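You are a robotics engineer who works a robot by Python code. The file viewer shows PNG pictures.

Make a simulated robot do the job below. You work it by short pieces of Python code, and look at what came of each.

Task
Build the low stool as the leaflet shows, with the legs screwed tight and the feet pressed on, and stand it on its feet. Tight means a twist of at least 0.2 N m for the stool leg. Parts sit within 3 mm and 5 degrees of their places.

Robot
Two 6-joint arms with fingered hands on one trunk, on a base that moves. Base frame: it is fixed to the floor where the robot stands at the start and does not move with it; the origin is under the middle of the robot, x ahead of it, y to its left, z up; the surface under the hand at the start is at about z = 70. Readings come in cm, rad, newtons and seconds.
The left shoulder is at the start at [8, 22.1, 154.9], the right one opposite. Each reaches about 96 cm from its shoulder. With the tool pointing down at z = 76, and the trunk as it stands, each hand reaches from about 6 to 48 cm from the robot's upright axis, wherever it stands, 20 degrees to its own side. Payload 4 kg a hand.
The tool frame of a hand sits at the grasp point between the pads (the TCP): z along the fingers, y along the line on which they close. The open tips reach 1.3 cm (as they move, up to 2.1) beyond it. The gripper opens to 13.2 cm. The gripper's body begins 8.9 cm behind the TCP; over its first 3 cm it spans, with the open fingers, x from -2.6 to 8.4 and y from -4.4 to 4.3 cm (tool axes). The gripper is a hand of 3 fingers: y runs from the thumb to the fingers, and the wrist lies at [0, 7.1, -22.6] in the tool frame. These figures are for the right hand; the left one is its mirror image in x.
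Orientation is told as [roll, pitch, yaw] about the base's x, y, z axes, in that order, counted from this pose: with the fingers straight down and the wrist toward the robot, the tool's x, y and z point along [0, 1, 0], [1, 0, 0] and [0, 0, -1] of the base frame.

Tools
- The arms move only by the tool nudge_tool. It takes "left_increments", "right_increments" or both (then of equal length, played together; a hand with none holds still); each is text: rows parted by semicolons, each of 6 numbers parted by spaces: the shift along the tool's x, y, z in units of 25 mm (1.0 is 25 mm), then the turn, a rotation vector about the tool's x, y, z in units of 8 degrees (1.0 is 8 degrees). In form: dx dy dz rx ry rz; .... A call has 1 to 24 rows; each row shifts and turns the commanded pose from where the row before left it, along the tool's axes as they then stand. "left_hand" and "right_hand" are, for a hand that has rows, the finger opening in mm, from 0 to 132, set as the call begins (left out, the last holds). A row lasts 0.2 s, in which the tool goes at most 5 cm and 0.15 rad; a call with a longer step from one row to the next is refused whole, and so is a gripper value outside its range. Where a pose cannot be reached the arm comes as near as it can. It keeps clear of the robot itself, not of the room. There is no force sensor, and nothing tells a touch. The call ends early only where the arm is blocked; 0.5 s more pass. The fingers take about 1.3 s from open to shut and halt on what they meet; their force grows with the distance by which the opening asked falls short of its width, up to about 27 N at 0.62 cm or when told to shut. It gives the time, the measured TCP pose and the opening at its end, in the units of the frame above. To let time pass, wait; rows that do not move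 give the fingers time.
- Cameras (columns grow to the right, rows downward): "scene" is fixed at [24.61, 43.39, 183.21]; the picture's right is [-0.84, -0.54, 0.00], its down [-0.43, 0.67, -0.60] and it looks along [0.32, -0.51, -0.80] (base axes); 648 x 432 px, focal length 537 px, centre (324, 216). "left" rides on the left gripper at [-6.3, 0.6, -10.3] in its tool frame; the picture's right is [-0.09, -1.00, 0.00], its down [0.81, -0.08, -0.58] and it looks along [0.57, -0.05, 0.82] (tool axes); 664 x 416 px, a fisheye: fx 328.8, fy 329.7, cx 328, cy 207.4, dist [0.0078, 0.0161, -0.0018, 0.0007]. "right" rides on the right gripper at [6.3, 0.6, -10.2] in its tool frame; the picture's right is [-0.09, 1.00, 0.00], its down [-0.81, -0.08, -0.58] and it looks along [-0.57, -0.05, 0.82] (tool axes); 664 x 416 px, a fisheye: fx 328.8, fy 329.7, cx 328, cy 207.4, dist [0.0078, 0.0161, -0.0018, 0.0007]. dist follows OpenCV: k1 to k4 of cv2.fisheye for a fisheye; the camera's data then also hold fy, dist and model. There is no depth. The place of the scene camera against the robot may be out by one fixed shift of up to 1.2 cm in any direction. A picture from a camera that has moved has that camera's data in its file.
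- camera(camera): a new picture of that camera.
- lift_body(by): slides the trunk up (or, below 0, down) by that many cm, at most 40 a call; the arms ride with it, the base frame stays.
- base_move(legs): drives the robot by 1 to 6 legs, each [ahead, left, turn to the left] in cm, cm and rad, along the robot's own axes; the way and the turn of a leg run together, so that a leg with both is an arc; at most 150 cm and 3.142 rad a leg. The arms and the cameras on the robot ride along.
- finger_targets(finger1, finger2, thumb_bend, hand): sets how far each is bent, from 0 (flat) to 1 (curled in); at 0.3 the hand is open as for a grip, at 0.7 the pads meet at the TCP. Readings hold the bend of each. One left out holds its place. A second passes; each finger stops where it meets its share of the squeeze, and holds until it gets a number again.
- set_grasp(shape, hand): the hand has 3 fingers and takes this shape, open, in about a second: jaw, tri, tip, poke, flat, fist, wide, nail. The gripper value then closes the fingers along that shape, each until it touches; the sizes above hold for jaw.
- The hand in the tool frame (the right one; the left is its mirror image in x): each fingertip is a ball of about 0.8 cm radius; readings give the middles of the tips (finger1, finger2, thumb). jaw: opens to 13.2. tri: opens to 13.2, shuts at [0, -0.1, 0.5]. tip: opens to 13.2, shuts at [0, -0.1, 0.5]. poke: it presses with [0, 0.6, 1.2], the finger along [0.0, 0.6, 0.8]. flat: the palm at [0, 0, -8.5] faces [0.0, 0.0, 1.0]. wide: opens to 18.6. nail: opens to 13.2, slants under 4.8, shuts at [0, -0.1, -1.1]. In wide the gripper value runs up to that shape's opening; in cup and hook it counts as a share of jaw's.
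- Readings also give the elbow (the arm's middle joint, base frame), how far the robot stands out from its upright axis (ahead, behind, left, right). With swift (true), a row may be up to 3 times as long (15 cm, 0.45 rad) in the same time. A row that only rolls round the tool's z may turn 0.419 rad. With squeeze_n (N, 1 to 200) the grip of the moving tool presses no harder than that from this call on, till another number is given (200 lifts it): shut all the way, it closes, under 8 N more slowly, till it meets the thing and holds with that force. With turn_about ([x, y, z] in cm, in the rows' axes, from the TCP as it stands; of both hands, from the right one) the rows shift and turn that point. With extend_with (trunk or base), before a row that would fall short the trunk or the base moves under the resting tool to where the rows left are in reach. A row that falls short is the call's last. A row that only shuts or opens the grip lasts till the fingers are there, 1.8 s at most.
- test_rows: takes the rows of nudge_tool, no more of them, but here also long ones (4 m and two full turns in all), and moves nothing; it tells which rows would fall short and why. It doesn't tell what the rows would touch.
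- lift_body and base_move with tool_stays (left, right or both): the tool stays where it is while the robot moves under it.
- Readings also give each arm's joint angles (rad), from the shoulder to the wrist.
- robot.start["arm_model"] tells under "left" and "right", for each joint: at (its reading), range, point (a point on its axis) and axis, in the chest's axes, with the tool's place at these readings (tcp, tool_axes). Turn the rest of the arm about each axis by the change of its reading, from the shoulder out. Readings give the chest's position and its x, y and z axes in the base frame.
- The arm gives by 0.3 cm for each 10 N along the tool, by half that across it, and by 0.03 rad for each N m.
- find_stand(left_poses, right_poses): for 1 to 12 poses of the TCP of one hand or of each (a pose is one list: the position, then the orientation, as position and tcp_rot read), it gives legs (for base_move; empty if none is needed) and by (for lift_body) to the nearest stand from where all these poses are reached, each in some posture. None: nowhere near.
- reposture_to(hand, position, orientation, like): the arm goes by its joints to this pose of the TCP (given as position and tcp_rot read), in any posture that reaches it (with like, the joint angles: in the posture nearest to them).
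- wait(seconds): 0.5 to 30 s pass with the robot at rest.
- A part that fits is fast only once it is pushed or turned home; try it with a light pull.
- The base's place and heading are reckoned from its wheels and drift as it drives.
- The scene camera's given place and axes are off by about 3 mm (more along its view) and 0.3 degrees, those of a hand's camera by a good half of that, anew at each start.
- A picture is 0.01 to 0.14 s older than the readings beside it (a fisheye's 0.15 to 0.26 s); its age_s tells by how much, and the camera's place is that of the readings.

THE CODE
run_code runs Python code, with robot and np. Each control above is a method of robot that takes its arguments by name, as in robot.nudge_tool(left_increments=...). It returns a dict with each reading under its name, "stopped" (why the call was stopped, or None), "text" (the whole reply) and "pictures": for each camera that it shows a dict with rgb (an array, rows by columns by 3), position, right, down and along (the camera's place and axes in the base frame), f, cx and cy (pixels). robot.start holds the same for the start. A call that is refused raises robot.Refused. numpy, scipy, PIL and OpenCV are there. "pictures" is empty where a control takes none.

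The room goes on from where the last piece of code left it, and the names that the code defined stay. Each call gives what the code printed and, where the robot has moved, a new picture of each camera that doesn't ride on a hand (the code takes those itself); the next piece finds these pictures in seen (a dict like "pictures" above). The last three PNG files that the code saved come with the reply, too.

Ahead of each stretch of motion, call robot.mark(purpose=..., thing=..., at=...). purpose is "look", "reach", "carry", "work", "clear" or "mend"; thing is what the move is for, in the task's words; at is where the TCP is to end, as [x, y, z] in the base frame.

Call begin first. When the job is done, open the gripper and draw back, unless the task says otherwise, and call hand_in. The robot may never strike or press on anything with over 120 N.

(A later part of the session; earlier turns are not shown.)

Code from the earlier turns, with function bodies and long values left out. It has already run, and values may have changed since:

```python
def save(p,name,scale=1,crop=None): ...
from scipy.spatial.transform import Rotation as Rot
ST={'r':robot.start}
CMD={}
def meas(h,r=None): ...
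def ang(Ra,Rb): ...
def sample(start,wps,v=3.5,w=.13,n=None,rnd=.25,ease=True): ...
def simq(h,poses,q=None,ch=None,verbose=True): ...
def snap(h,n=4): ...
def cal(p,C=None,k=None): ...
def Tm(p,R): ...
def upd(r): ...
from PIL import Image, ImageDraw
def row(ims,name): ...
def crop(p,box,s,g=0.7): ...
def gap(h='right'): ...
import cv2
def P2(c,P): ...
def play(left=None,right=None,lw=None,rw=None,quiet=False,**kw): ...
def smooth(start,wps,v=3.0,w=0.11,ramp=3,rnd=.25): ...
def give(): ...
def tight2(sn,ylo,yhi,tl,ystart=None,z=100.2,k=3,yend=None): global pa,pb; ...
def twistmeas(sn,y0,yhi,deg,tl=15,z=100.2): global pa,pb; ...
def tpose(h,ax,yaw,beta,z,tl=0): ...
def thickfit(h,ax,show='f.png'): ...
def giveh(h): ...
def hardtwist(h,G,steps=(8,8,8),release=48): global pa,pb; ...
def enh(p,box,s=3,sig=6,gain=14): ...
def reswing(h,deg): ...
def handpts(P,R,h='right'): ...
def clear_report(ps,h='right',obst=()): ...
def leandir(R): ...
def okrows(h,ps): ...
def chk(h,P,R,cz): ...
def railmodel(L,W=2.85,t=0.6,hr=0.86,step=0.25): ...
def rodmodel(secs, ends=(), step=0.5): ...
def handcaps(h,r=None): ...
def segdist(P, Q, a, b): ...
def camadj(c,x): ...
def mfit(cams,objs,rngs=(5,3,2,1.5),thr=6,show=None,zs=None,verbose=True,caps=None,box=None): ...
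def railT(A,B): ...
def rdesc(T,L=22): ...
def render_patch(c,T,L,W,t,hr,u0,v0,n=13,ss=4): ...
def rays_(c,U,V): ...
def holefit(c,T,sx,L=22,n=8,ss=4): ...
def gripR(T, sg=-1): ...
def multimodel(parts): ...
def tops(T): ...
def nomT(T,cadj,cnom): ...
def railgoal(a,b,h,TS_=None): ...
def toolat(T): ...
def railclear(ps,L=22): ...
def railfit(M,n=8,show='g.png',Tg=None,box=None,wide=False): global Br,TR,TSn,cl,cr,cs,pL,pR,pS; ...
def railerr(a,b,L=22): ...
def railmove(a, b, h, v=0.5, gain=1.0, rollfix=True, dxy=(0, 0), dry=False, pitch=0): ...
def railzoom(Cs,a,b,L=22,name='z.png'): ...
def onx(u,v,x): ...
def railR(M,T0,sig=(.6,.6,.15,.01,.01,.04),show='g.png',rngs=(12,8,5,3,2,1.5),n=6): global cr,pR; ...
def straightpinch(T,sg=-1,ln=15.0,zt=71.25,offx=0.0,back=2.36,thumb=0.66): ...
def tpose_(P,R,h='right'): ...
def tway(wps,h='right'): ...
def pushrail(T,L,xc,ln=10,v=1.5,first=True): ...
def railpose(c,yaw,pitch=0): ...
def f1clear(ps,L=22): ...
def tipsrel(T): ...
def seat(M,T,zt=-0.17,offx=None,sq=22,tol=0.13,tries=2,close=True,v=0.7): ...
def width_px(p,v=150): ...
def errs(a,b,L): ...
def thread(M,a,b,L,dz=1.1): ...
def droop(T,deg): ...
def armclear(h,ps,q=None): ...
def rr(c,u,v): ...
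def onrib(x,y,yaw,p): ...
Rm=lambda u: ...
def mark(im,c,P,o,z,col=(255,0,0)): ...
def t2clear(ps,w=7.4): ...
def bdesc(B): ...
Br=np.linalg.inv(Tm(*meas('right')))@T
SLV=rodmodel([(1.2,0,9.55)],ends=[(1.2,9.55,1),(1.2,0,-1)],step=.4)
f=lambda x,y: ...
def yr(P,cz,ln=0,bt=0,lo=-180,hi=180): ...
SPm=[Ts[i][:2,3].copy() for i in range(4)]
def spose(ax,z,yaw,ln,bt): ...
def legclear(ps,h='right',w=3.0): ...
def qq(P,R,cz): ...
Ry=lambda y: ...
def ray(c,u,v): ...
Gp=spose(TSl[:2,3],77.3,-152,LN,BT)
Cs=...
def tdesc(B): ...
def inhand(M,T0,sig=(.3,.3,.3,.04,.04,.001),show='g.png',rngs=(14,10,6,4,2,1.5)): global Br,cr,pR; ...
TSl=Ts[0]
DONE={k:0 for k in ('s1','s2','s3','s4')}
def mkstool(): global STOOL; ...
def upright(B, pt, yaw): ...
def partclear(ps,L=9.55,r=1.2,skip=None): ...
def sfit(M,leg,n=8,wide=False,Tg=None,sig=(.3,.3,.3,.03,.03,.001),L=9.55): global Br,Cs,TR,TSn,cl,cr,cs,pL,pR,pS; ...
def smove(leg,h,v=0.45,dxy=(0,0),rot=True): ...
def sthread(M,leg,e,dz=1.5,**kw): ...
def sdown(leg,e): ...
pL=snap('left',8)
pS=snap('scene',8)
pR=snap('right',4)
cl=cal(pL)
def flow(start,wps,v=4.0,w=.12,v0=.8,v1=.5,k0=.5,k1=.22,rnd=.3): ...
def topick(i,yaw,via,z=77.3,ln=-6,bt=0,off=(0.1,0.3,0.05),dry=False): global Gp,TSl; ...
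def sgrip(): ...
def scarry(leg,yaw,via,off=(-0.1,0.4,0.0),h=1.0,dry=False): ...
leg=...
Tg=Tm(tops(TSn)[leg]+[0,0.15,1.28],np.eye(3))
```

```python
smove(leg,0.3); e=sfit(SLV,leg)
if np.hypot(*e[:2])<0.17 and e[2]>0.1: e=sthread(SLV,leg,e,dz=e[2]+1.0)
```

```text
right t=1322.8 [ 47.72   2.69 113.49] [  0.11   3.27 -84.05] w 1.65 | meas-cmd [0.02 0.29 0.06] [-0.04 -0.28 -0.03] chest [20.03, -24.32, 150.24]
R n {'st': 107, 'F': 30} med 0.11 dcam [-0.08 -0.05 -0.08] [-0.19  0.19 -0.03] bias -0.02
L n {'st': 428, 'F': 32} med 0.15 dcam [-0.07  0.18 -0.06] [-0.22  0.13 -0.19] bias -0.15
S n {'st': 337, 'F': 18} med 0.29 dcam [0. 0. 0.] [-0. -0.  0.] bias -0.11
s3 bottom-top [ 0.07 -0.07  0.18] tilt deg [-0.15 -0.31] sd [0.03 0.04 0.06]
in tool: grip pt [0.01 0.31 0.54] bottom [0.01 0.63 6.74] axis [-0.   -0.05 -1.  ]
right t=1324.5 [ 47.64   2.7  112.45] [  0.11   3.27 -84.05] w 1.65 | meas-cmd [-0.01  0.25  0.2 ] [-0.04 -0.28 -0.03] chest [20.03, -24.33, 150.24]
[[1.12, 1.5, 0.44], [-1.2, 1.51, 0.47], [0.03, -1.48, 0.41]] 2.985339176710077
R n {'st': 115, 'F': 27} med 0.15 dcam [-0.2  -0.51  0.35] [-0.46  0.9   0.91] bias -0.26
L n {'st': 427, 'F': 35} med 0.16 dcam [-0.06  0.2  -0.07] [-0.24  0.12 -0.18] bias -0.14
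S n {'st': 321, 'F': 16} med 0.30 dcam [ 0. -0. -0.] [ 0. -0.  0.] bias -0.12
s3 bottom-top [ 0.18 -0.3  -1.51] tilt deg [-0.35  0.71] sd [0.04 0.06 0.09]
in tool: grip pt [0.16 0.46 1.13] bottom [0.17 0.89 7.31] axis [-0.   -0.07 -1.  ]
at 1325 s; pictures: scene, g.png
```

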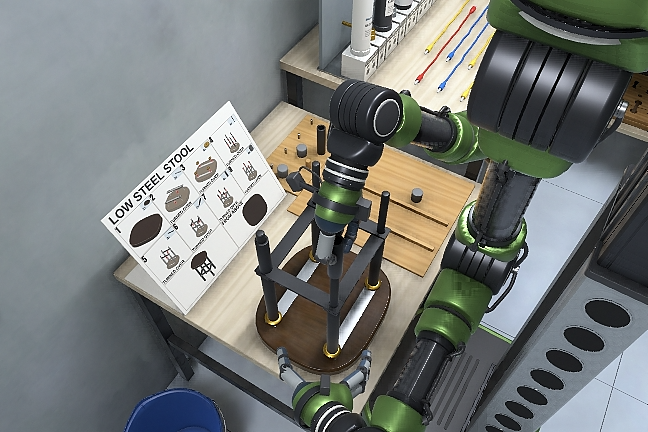

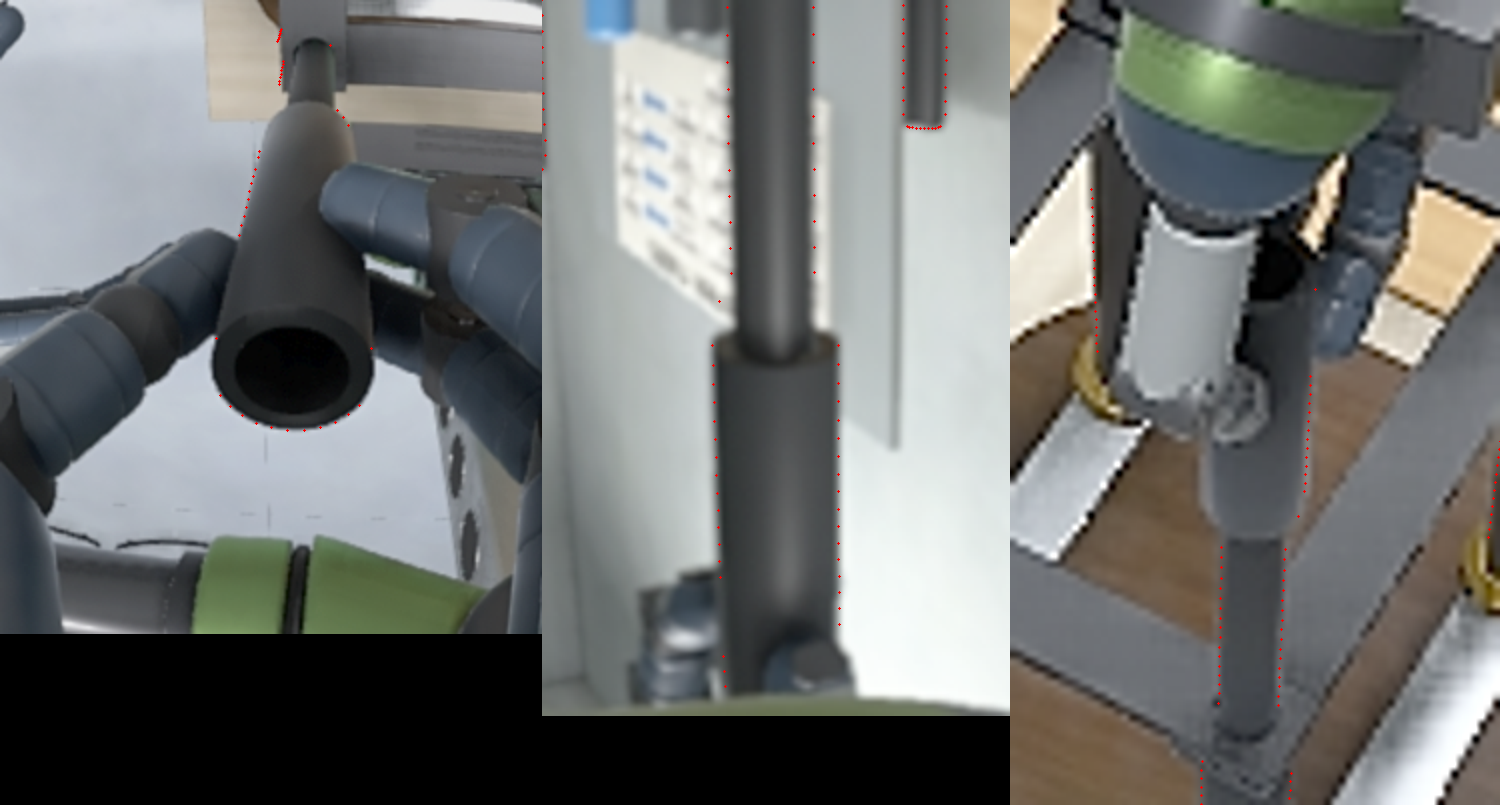

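```python
TR=Tm(tops(TSn)[leg]+[0,0,-0.86],np.eye(3)); e=np.array([0,-0.03,-0.86])
def sview(leg):
    global pL,pS,pR,cl
    pL=snap('left',8); pS=snap('scene',8); pR=snap('right',4); cl=cal(pL)
    u=P2(cl,tops(TSn)[leg][None]-[0,0,6])[0].astype(int); hh=130 if leg=='s3' else 90
    row([crop(pL,(u[0]-70,max(u[1]-hh,0),u[0]+70,min(u[1]+hh,416)),3,.6),crop(pR,(200,40,480,400),2,.7)],'z.png')
sdown(leg,e); DONE[leg]=1; mkstool(); sview(leg)
```

```text
right t=1327.9 [ 47.72   2.74 101.61] [ -0.11   3.32 -84.05] w 1.5 | meas-cmd [0.07 0.26 0.25] [-0.01 -0.04 -0.02] chest [19.94, -24.33, 150.14]
2.985339176710077
at 1328 s; pictures: scene, z.png
```

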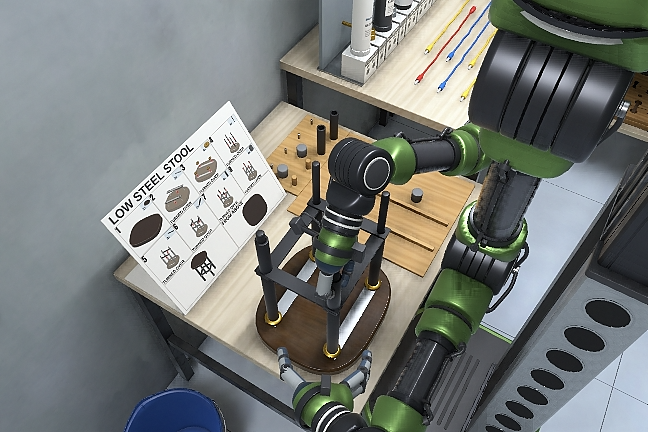

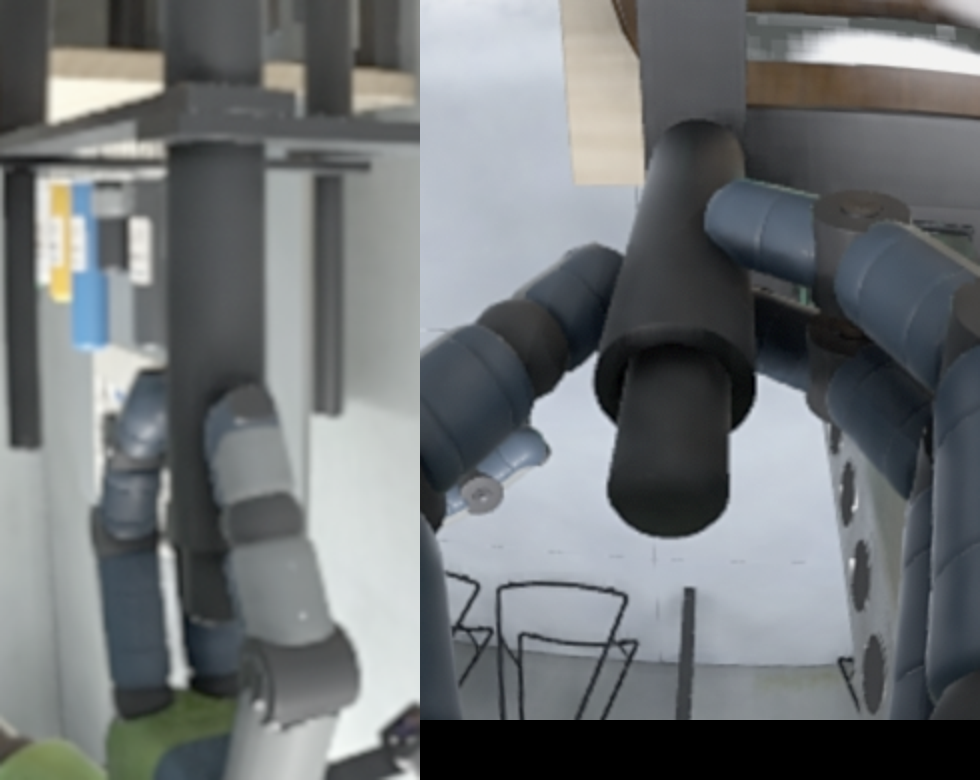

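```python
ps=topick(2,-157,[((54,-8,112),-88),((60,-22,112),-100),((74,-38,101),-135)],z=77.0)
```

```text
8 25 3.7 {'s1': 18.7, 's2': 27.0, 's3': 27.2, 's4': 30.9} 4.9
right 33 rows; err 0.01 margin (0.306, 'row', 14, 'joint', 4) max dq 0.15 q [ 0.11  0.38  0.76  0.77 -0.54  2.08]
right t=1338.3 [ 82.85 -47.61  77.51] [  -0.11    6.13 -156.99] w 4.22 | meas-cmd [0.12 0.39 0.08] [ 0.16 -0.08  0.02] chest [20.0, -24.35, 150.17]
R n {0: 63} med 0.14 dcam [-0. -0.  0.] [ 0. -0. -0.] bias 0.34
in tool: grip pt [0.08 0.38 0.34] bottom [0.07 1.05 6.5 ] axis [ 0.   -0.11 -0.99]
[ 82.55 -47.8   70.93]
at 1339 s; pictures: scene, g.png, a.png
```

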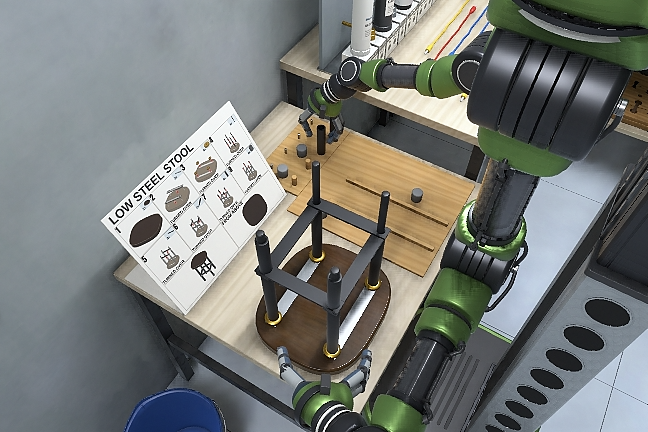

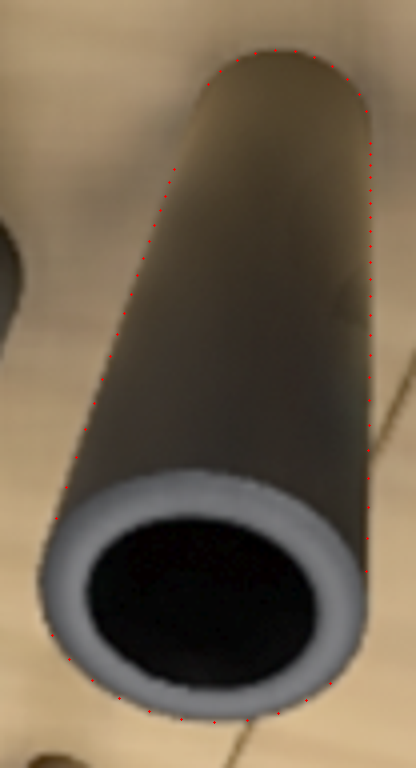

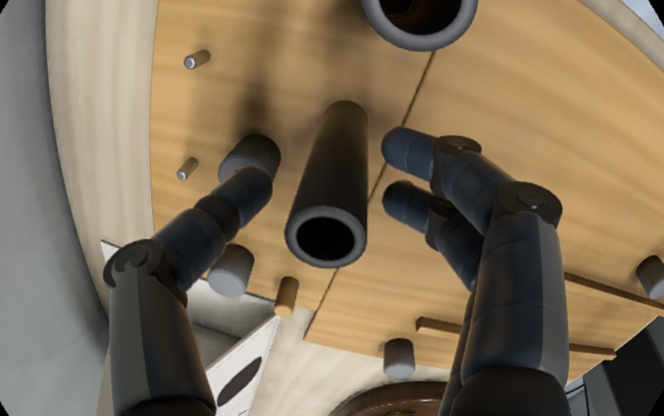

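```python
_sf=sfit
def sfit(M,leg,wide=False,**kw):
    e=_sf(M,leg,wide=False,**kw)
    return _sf(M,leg,wide=False,**kw) if wide else e
if sgrip():
    Br[:3,3]=[0.08,0.65,Br[2,3]]; Br[:3,:3]=Rot.from_rotvec(np.cross(Br[:3,2],[0,-.05,-1])).as_matrix()@Br[:3,:3]
    leg='s1'; e=scarry(leg,-88,[((70,-38,104),-125),((55,-27,114.5),-95),((49.8,-19.5,115.3),-88)],off=(0,0.4,0.1))
```

```text
right t=1340.9 [ 82.83 -47.62  77.47] [  -0.11    6.02 -156.93] w 1.65 | meas-cmd [0.1  0.38 0.04] [0.11 0.03 0.08] chest [20.0, -24.36, 150.16]
[[1.24, 1.58, 0.47], [-1.12, 1.81, 0.53], [-0.03, -1.41, 0.29]] 3.112093346929041
R n {0: 38} med 0.11 dcam [ 0.  0. -0.] [0. 0. 0.] bias 0.19
in tool: grip pt [0.07 0.45 0.21] bottom [0.05 0.88 6.4 ] axis [ 0.   -0.07 -1.  ]
25 11.6 0.9 6.9 {'s1': 26.4, 's2': 33.3, 's3': 39.8, 's4': 43.0} 5.1
right 25 rows; err 0.00 margin (0.083, 'row', 18, 'joint', 4) max dq 0.15 q [-0.8   0.03  2.4   0.53 -1.82  2.63]
right t=1346.9 [ 48.41 -16.3  113.99] [  0.06   2.69 -87.95] w 1.55 | meas-cmd [0.05 0.22 0.07] [-0.17 -0.06  0.05] chest [19.97, -24.33, 150.09]
2.968164415931166
R n {'st': 94, 'F': 8} med 0.18 dcam [-0.09  0.18 -0.07] [ 0.18 -0.08  0.36] bias 0.08
L n {'st': 446, 'F': 50} med 0.19 dcam [-0.41  0.15 -0.17] [-0.19  0.45 -0.15] bias -0.11
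S n {'st': 391, 'F': 33} med 0.20 dcam [-0.  0.  0.] [ 0. -0. -0.] bias -0.10
s1 bottom-top [-0.14  0.1   0.92] tilt deg [-0.18 -0.11] sd [0.04 0.04 0.05]
in tool: grip pt [-0.12  0.13  0.22] bottom [-0.1   0.41  6.41] axis [-0.   -0.05 -1.  ]
R n {'st': 105, 'F': 19} med 0.19 dcam [-0.09 -0.14 -0.14] [ 0.05  0.12 -0.41] bias 0.09
L n {'st': 446, 'F': 49} med 0.20 dcam [-0.38  0.11 -0.17] [-0.25  0.41 -0.15] bias -0.10
S n {'st': 390, 'F': 31} med 0.20 dcam [ 0. -0.  0.] [0. 0. 0.] bias -0.11
s1 bottom-top [-0.27  0.52  0.9 ] tilt deg [ 0.96 -4.36] sd [0.03 0.03 0.05]
in tool: grip pt [-0.13  0.15  0.28] bottom [-0.23 -0.03  6.47] axis [ 0.02  0.03 -1.  ]
at 1347 s; pictures: scene, g.png
```

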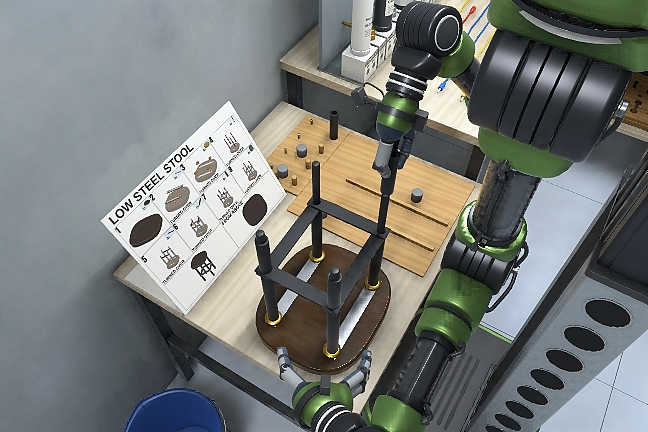

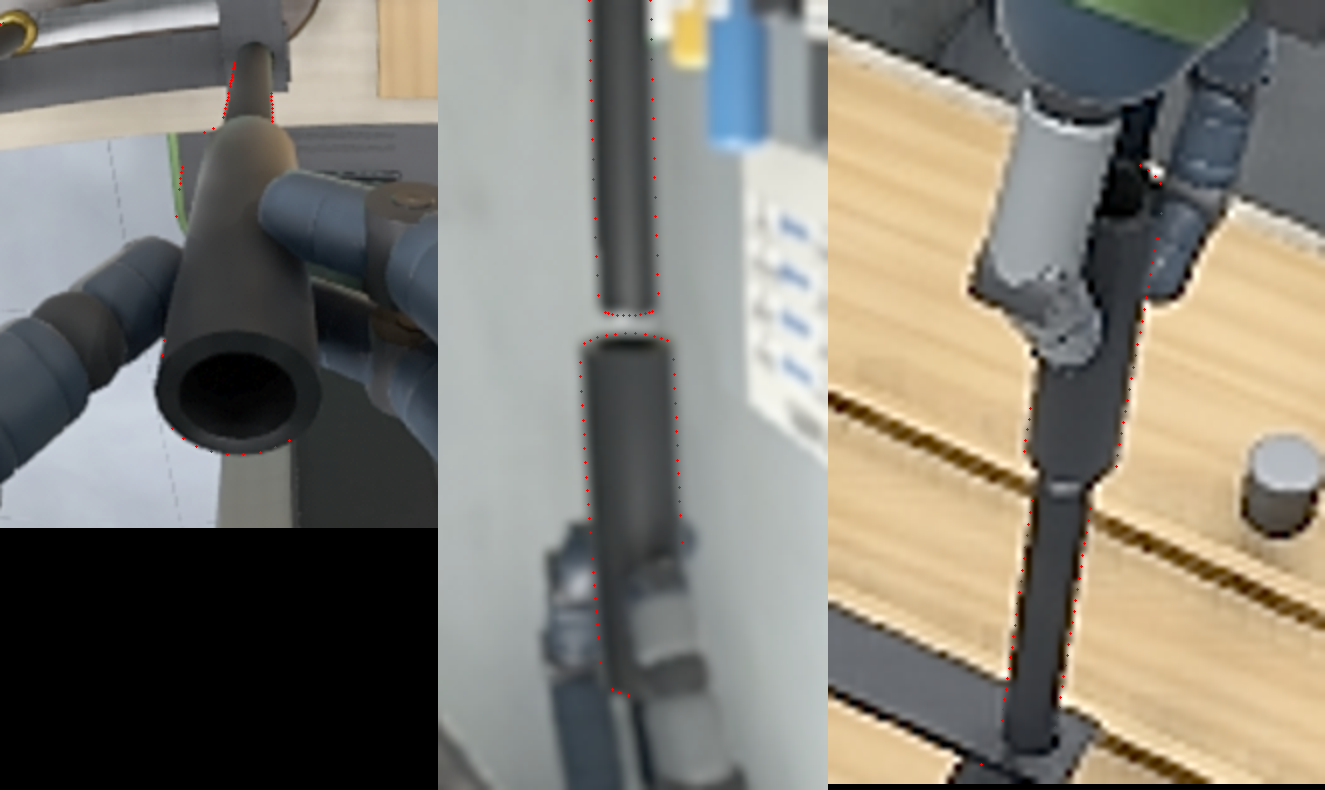

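```python
e=_sf(SLV,leg,Tg=Tm(tops(TSn)[leg]+[-0.05,-0.05,0.92],np.eye(3)),sig=(.15,.15,.2,.01,.01,.001))
```

```text
R n {'st': 94, 'F': 6} med 0.19 dcam [-0.05  0.06 -0.07] [ 0.12 -0.11  0.09] bias 0.11
L n {'st': 445, 'F': 48} med 0.19 dcam [-0.4   0.13 -0.16] [-0.23  0.44 -0.16] bias -0.10
S n {'st': 390, 'F': 32} med 0.21 dcam [-0.  0.  0.] [ 0. -0. -0.] bias -0.11
s1 bottom-top [-0.15  0.15  0.94] tilt deg [-0.02 -1.04] sd [0.03 0.06 0.05]
in tool: grip pt [-0.11  0.17  0.21] bottom [-0.11  0.35  6.41] axis [-0.   -0.03 -1.  ]
at 1347 s; pictures: g.png
```

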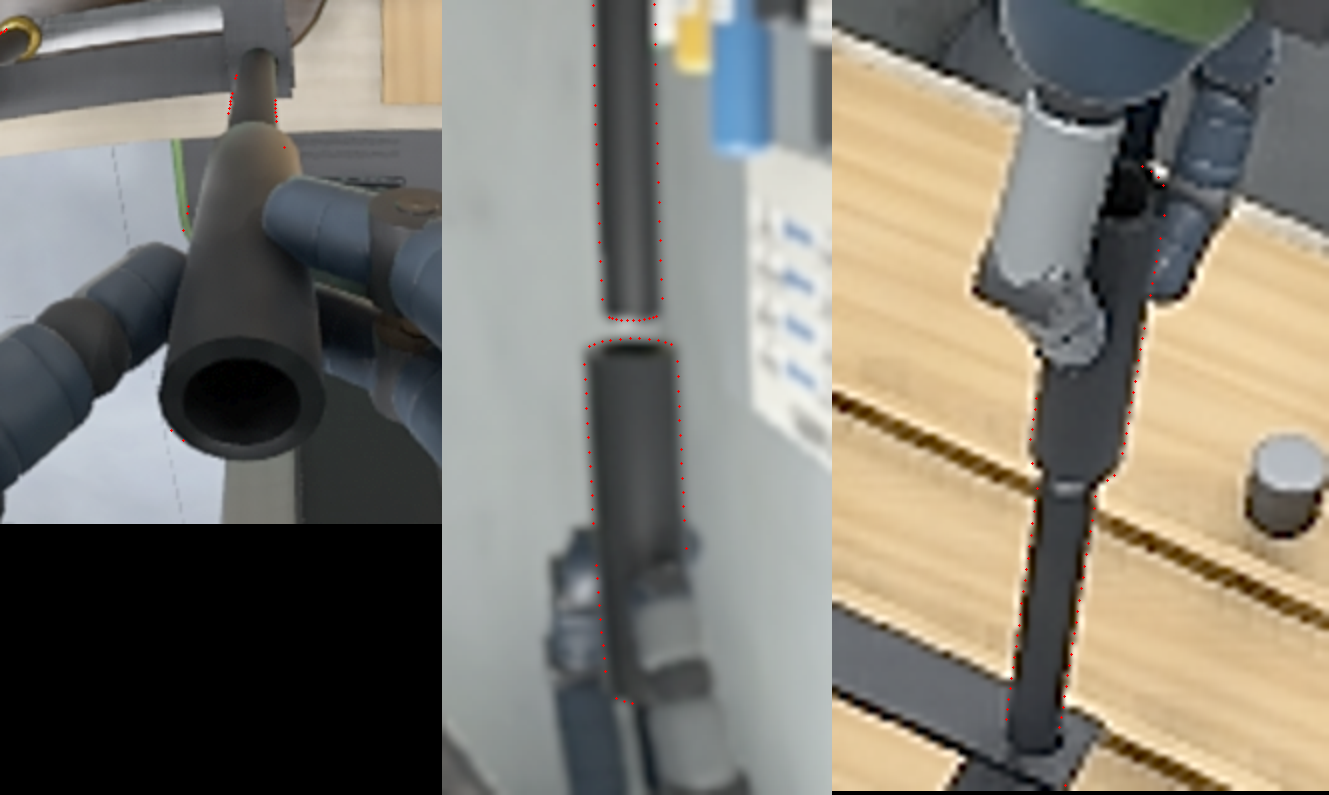

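```python
def overlay(c,T,r,zs,im,o,z,col):
    cp=np.linalg.inv(T)@np.r_[c['position'],1]; ph=np.arctan2(cp[1],cp[0]); d=np.hypot(*cp[:2])
    for s in (-1,1):
        th=ph+s*np.arccos(r/d); X=np.array([(T@[r*np.cos(th),r*np.sin(th),zz,1])[:3] for zz in zs])
        for u in P2(c,X): cv2.circle(im,(int((u[0]-o[0]+.5)*z),int((u[1]-o[1]+.5)*z)),2,col,-1)
def rview(leg,box=(290,40,400,280),z=4,L=9.5,r=1.2):
    im=np.array(crop(pR,box,z,.55)); c=Cs['R']
    overlay(c,TR,r,np.arange(0,L,.5),im,box[:2],z,(255,0,0)); overlay(c,Tm(tops(TSn)[leg],np.eye(3)),.775,np.arange(-11,0.1,1),im,box[:2],z,(0,255,0)); Image.fromarray(im).save('a.png')
rview(leg)
```

```text
at 1347 s; pictures: a.png
```

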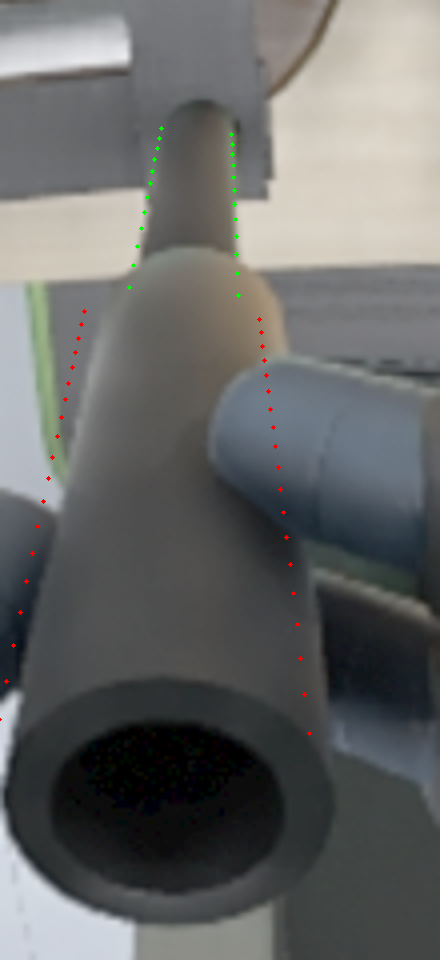

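```python
e=_sf(SLV,leg,Tg=Tm(tops(TSn)[leg]+[-0.05,-0.28,0.92],np.eye(3)),sig=(.15,.15,.2,.01,.01,.001)); rview(leg)
```

```text
R n {'st': 99, 'F': 24} med 0.20 dcam [-0.11 -0.06 -0.07] [ 0.09  0.05 -0.09] bias 0.07
L n {'st': 447, 'F': 47} med 0.20 dcam [-0.37  0.08 -0.16] [-0.22  0.4  -0.17] bias -0.10
S n {'st': 399, 'F': 28} med 0.20 dcam [ 0. -0.  0.] [0. 0. 0.] bias -0.10
s1 bottom-top [-0.03 -0.26  1.01] tilt deg [-0.65  0.97] sd [0.02 0.04 0.05]
in tool: grip pt [-0.06  0.36  0.18] bottom [-0.    0.76  6.36] axis [-0.01 -0.06 -1.  ]
at 1347 s; pictures: g.png, a.png
```

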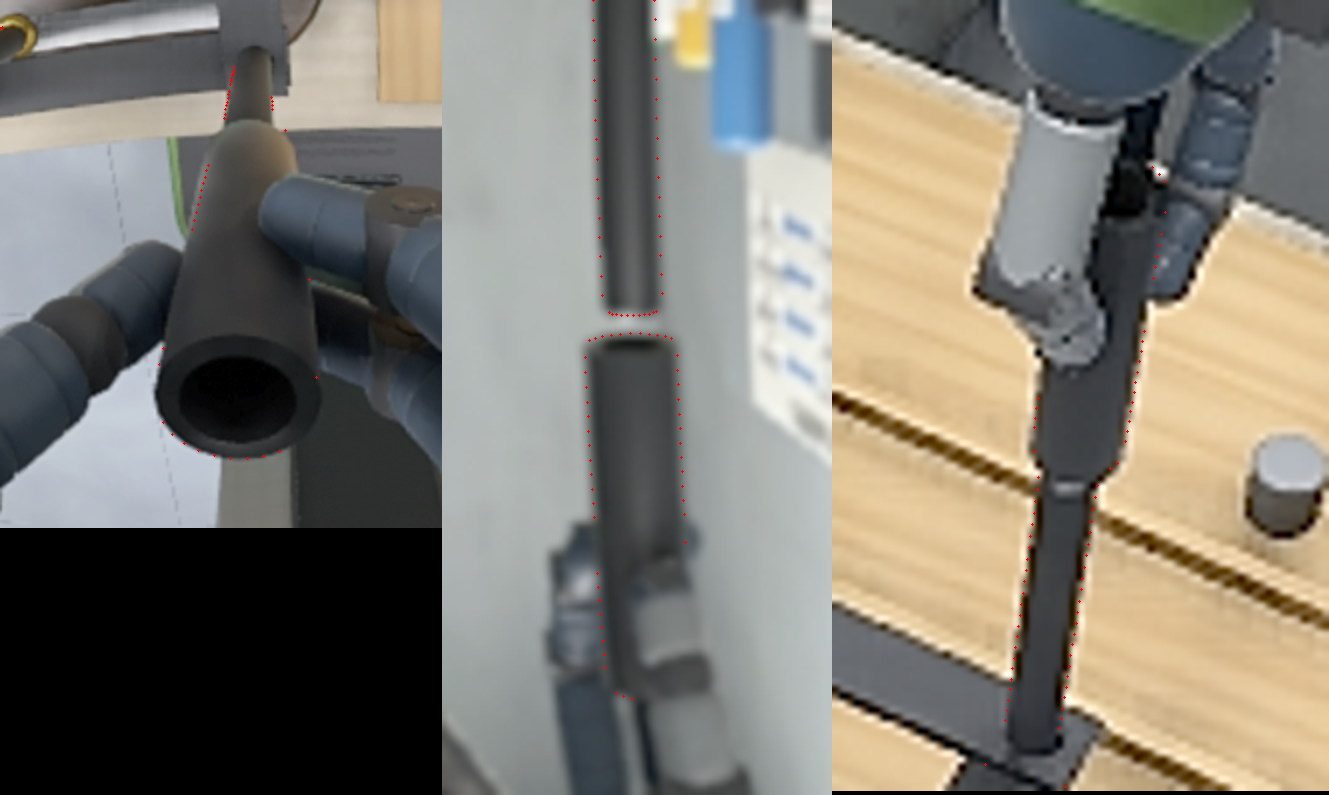

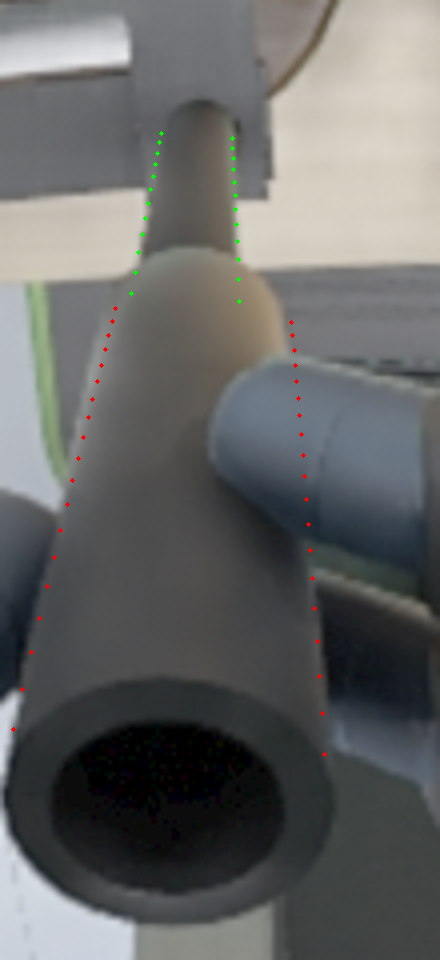

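```python
g=CMD['right']; d=np.array([0.04,0.13,0]); m0=meas('right')[0]
ps=sample(g,[(g[0]+d+[0,0,-0.5],g[1]),(g[0]+d+[0,0,-2.0],g[1])],v=0.3,rnd=0,ease=False); play(right=ps+[ps[-1]]); upd(robot.wait(seconds=0.5)); print(meas('right')[0]-m0,gap())
e=_sf(SLV,leg,Tg=Tm(tops(TSn)[leg]+[0,0,-0.95],np.eye(3)),sig=(.15,.15,.3,.01,.01,.001)); rview(leg)
```

```text
right t=1349.2 [ 48.32 -16.01 111.98] [  0.06   2.69 -87.95] w 1.55 | meas-cmd [-0.08  0.38  0.06] [-0.17 -0.06  0.05] chest [19.97, -24.35, 150.09]
[-0.09  0.26 -1.98] 2.968164415931166
R n {'st': 92, 'F': 20} med 0.22 dcam [-0.12 -0.   -0.15] [ 0.03 -0.06 -0.19] bias 0.11
L n {'st': 429, 'F': 38} med 0.20 dcam [-0.37  0.1  -0.17] [-0.22  0.41 -0.16] bias -0.10
S n {'st': 387, 'F': 24} med 0.20 dcam [0. 0. 0.] [0. 0. 0.] bias -0.11
s1 bottom-top [-0.01  0.02 -0.88] tilt deg [-0.83  0.85] sd [0.02 0.04 0.05]
in tool: grip pt [0.03 0.35 0.07] bottom [0.11 0.72 6.26] axis [-0.01 -0.06 -1.  ]
at 1350 s; pictures: scene, g.png, a.png
```

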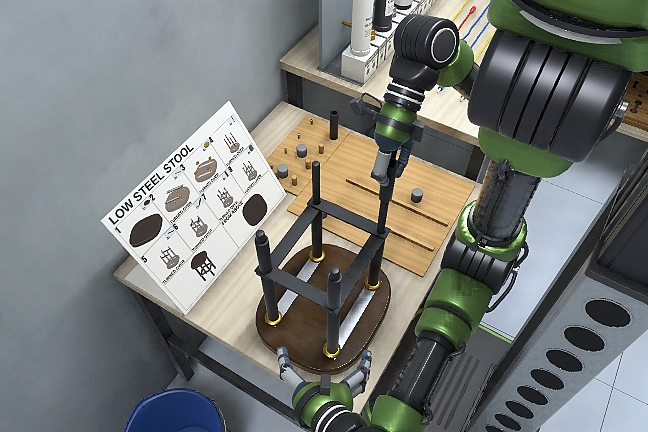

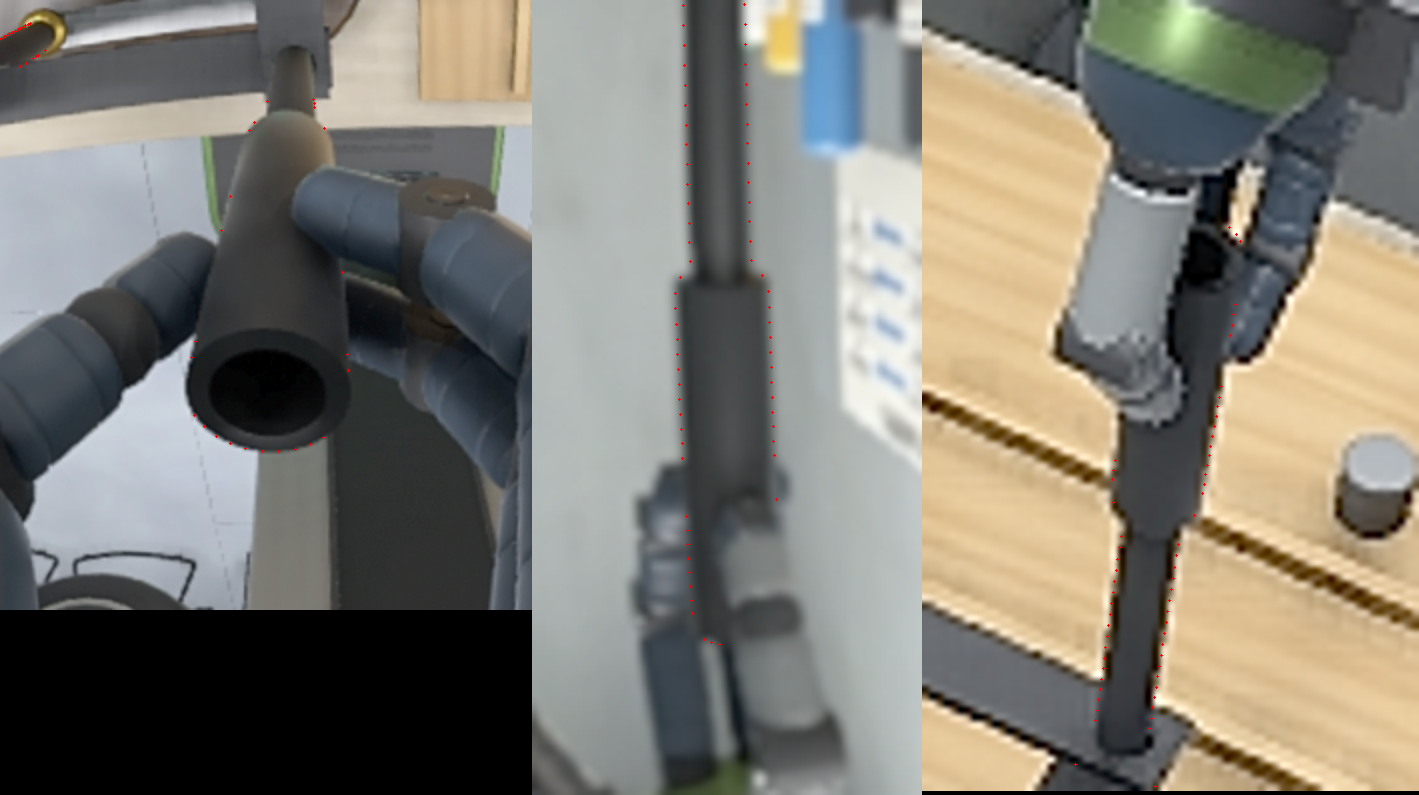

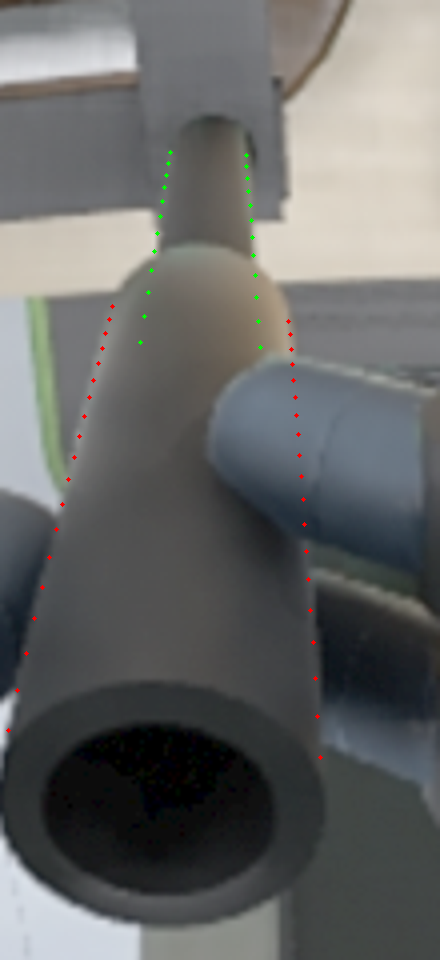

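```python
sdown(leg,e); DONE[leg]=1; mkstool(); sview(leg)
# plan for the last sleeve, next to the second table and its rack
def rackclear(ps,w=3):
    best=[99,99,99]
    for P,R in ps:
        T_=Tm(P,R); C=[((0,0,-11),4.0),((0,2,-14.5),4.2),((0,4.5,-18.5),4.8),((0,7.1,-22.6),5.6),((6.6,.6,-10.6),2.6),((8,.6,-13),2.0),((-4,0,-12),2.0),((0,w+2.5,-3.6),2.4),((0,-w-2.5,-3.6),1.4)]
        for p,r_ in C:
            X=(T_@np.r_[p,1])[:3]
            bx=lambda lo,hi: np.linalg.norm(np.maximum(np.maximum(np.array(lo)-X,X-np.array(hi)),0))-r_
            for j,dv in enumerate((bx((38,-120,81.5),(104,-60.8,84.9)),bx((79,-120,84),(88,-64,116)),bx((92.5,-120,84),(95,-63.5,150)))): best[j]=min(best[j],dv)
    return np.round(best,1)
for yaw,ln,bt,z in ((-168,-6,8,77.8),(-170,-6,12,77.8),(-172,-6,8,78.2),(-165,-8,12,78.2),(-160,-8,14,78.2)):
    G=spose(SPm[3],z,yaw,ln,bt); print(yaw,ln,bt,z,rackclear([G,(G[0]+[0,0,6],G[1])]),qq(*G,150.1),qq(G[0]+[0,0,6],G[1],150.1))
```

```text
right t=1352.7 [ 48.52 -16.09 101.21] [  0.06   2.69 -88.01] w 1.58 | meas-cmd [0.02 0.41 0.15] [-0.17 -0.06 -0.01] chest [20.1, -24.37, 150.21]
3.031996042213776
-168 -6 8 77.8 [2.1 1.  8.2] 0.57(5) w-0.42 0.42(5) w-0.63
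-170 -6 12 77.8 [2.7 2.  8.9] 0.33(5) w-0.37 0.27(5) w-0.59
-172 -6 8 78.2 [2.5 1.  8.6] 0.37(5) w-0.41 0.28(5) w-0.63
-165 -8 12 78.2 [2.9 1.8 8.8] 0.63(5) w-0.38 0.48(5) w-0.59
-160 -8 14 78.2 [2.6 2.2 8.7] 0.82(5) w-0.40 0.63(5) w-0.60
at 1353 s; pictures: scene, z.png
```

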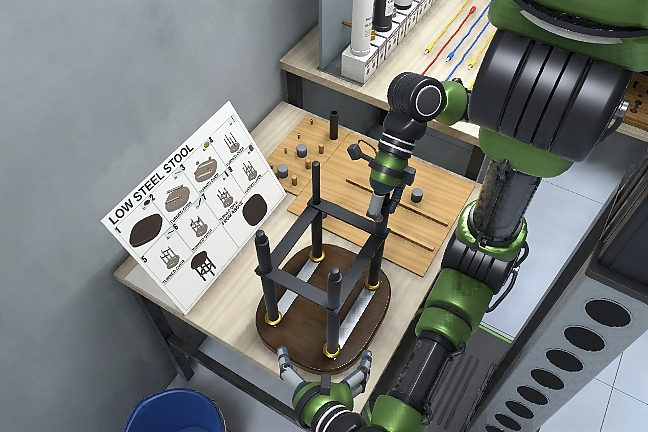

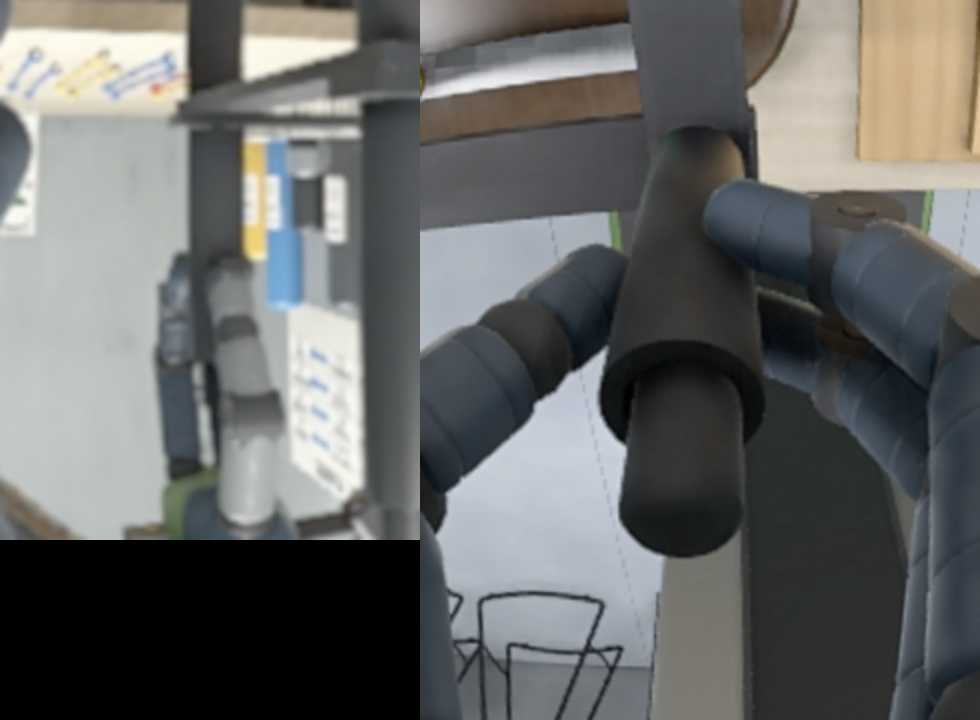

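```python
ps=topick(3,-162,[((54,-24,110),-95),((72,-42,99),-140),((80,-51,89),-160)],z=77.8,ln=-6,bt=14,dry=True); print(rackclear(ps))
if rackclear(ps).min()>1.7:
    ps=topick(3,-162,[((54,-24,110),-95),((72,-42,99),-140),((80,-51,89),-160)],z=77.8,ln=-6,bt=14)
```

```text
8 22 2.8 {'s1': 25.9, 's2': 30.9, 's3': 38.6, 's4': 41.5} 3.2
right 30 rows; err 0.01 margin (0.118, 'row', 10, 'joint', 2) max dq 0.15 q [ 0.14  0.3   0.88  0.4  -0.39  2.3 ]
[2.6 2.1 8.5]
8 22 2.8 {'s1': 25.9, 's2': 30.9, 's3': 38.6, 's4': 41.5} 3.2
right 30 rows; err 0.01 margin (0.118, 'row', 10, 'joint', 2) max dq 0.15 q [ 0.14  0.3   0.88  0.4  -0.39  2.3 ]
right t=1361.0 [ 82.84 -54.5   78.5 ] [  14.04    6.02 -161.86] w 4.3 | meas-cmd [0.01 0.37 0.28] [-0.03 -0.03  0.14] chest [20.14, -24.39, 150.25]
R n {0: 39} med 0.27 dcam [-0.  0. -0.] [-0. -0. -0.] bias -0.83
in tool: grip pt [-0.46  0.31  2.29] bottom [-1.78  1.14  8.29] axis [ 0.21 -0.13 -0.97]
[ 82.67 -54.83  69.94]
at 1361 s; pictures: scene, g.png, a.png
```

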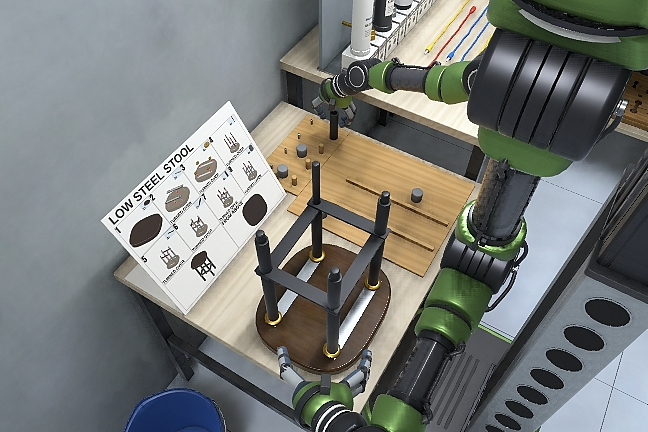

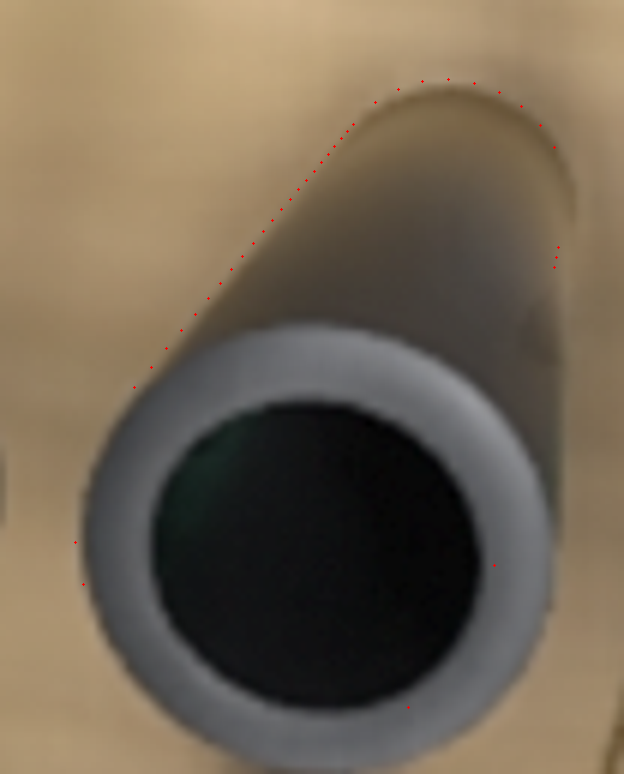

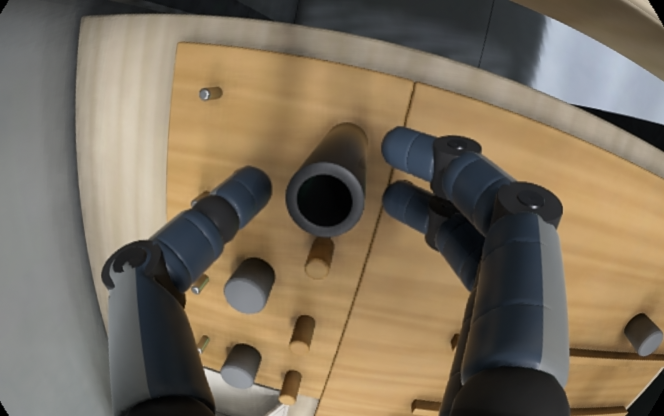

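```python
def withring(M,r,z,n=24,up=1):
    th=np.linspace(0,2*np.pi,n,endpoint=False); U=np.c_[np.cos(th),np.sin(th),0*th]
    def f(c):
        P,T_,O=M['f'](c)
        if (c[2]-z)*up<0.5: return P,T_,O
        return np.r_[P,r*U+[0,0,z]],np.r_[T_,np.c_[-U[:,1],U[:,0],0*th]],np.r_[O,U]
    return dict(f=f,ins=M['ins'])
SLV0=SLV; SLV=withring(SLV0,0.85,9.55)
TSl=inhand(SLV,Tm(np.r_[SPm[3],70.9],np.eye(3)),sig=(.3,.3,.1,.003,.003,.001),rngs=(6,4,2,1.5)); tdesc(Br); print(TSl[:3,3], (Br@[0,0,7.1,1])[:3])
```

```text
R n {0: 77} med 0.20 dcam [-0. -0.  0.] [-0. -0.  0.] bias -0.08
in tool: grip pt [0.03 0.48 1.26] bottom [-1.45  1.13  7.24] axis [ 0.24 -0.1  -0.97]
[ 82.6  -54.93  71.03] [0.25 0.38 0.39]
at 1361 s; pictures: g.png
```

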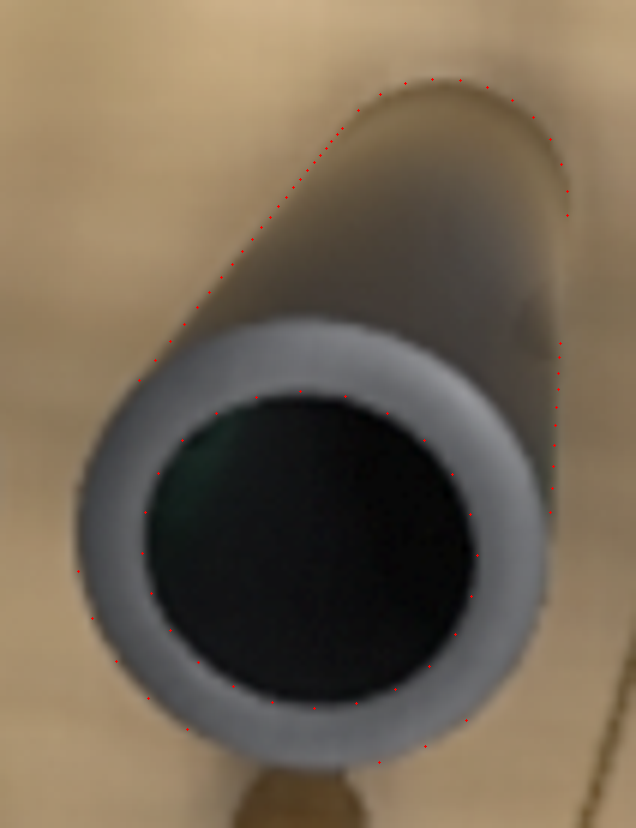

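```python
g=CMD['right']; g2=(g[0]+g[1]@[0.17,0.05,0]+[0,0,-0.35],g[1])
play(right=[g2]*5,rw=0,squeeze_n=18); print(ST['r']['right_fingertips'],gap())
T=inhand(SLV,TSl); tdesc(Br); print(T[:3,3],T[:3,2]); save(pR,'a.png')
```

```text
right t=1364.0 [ 82.93 -54.61  78.08] [  13.69    5.84 -161.98] w 1.74 | meas-cmd [0.1  0.43 0.18] [0.24 0.24 0.06] chest [20.11, -24.41, 150.24]
[[1.19, 1.39, 0.49], [-1.15, 1.58, 0.46], [-0.03, -1.73, 0.26]] 3.2221809384328495
R n {0: 52} med 0.18 dcam [ 0. -0.  0.] [0. 0. 0.] bias -0.29
in tool: grip pt [-0.09  0.23  0.63] bottom [-1.46  0.88  6.65] axis [ 0.22 -0.1  -0.97]
[ 82.8  -54.82  71.22] [-0.    0.02  1.  ]
at 1364 s; pictures: scene, g.png, a.png
```

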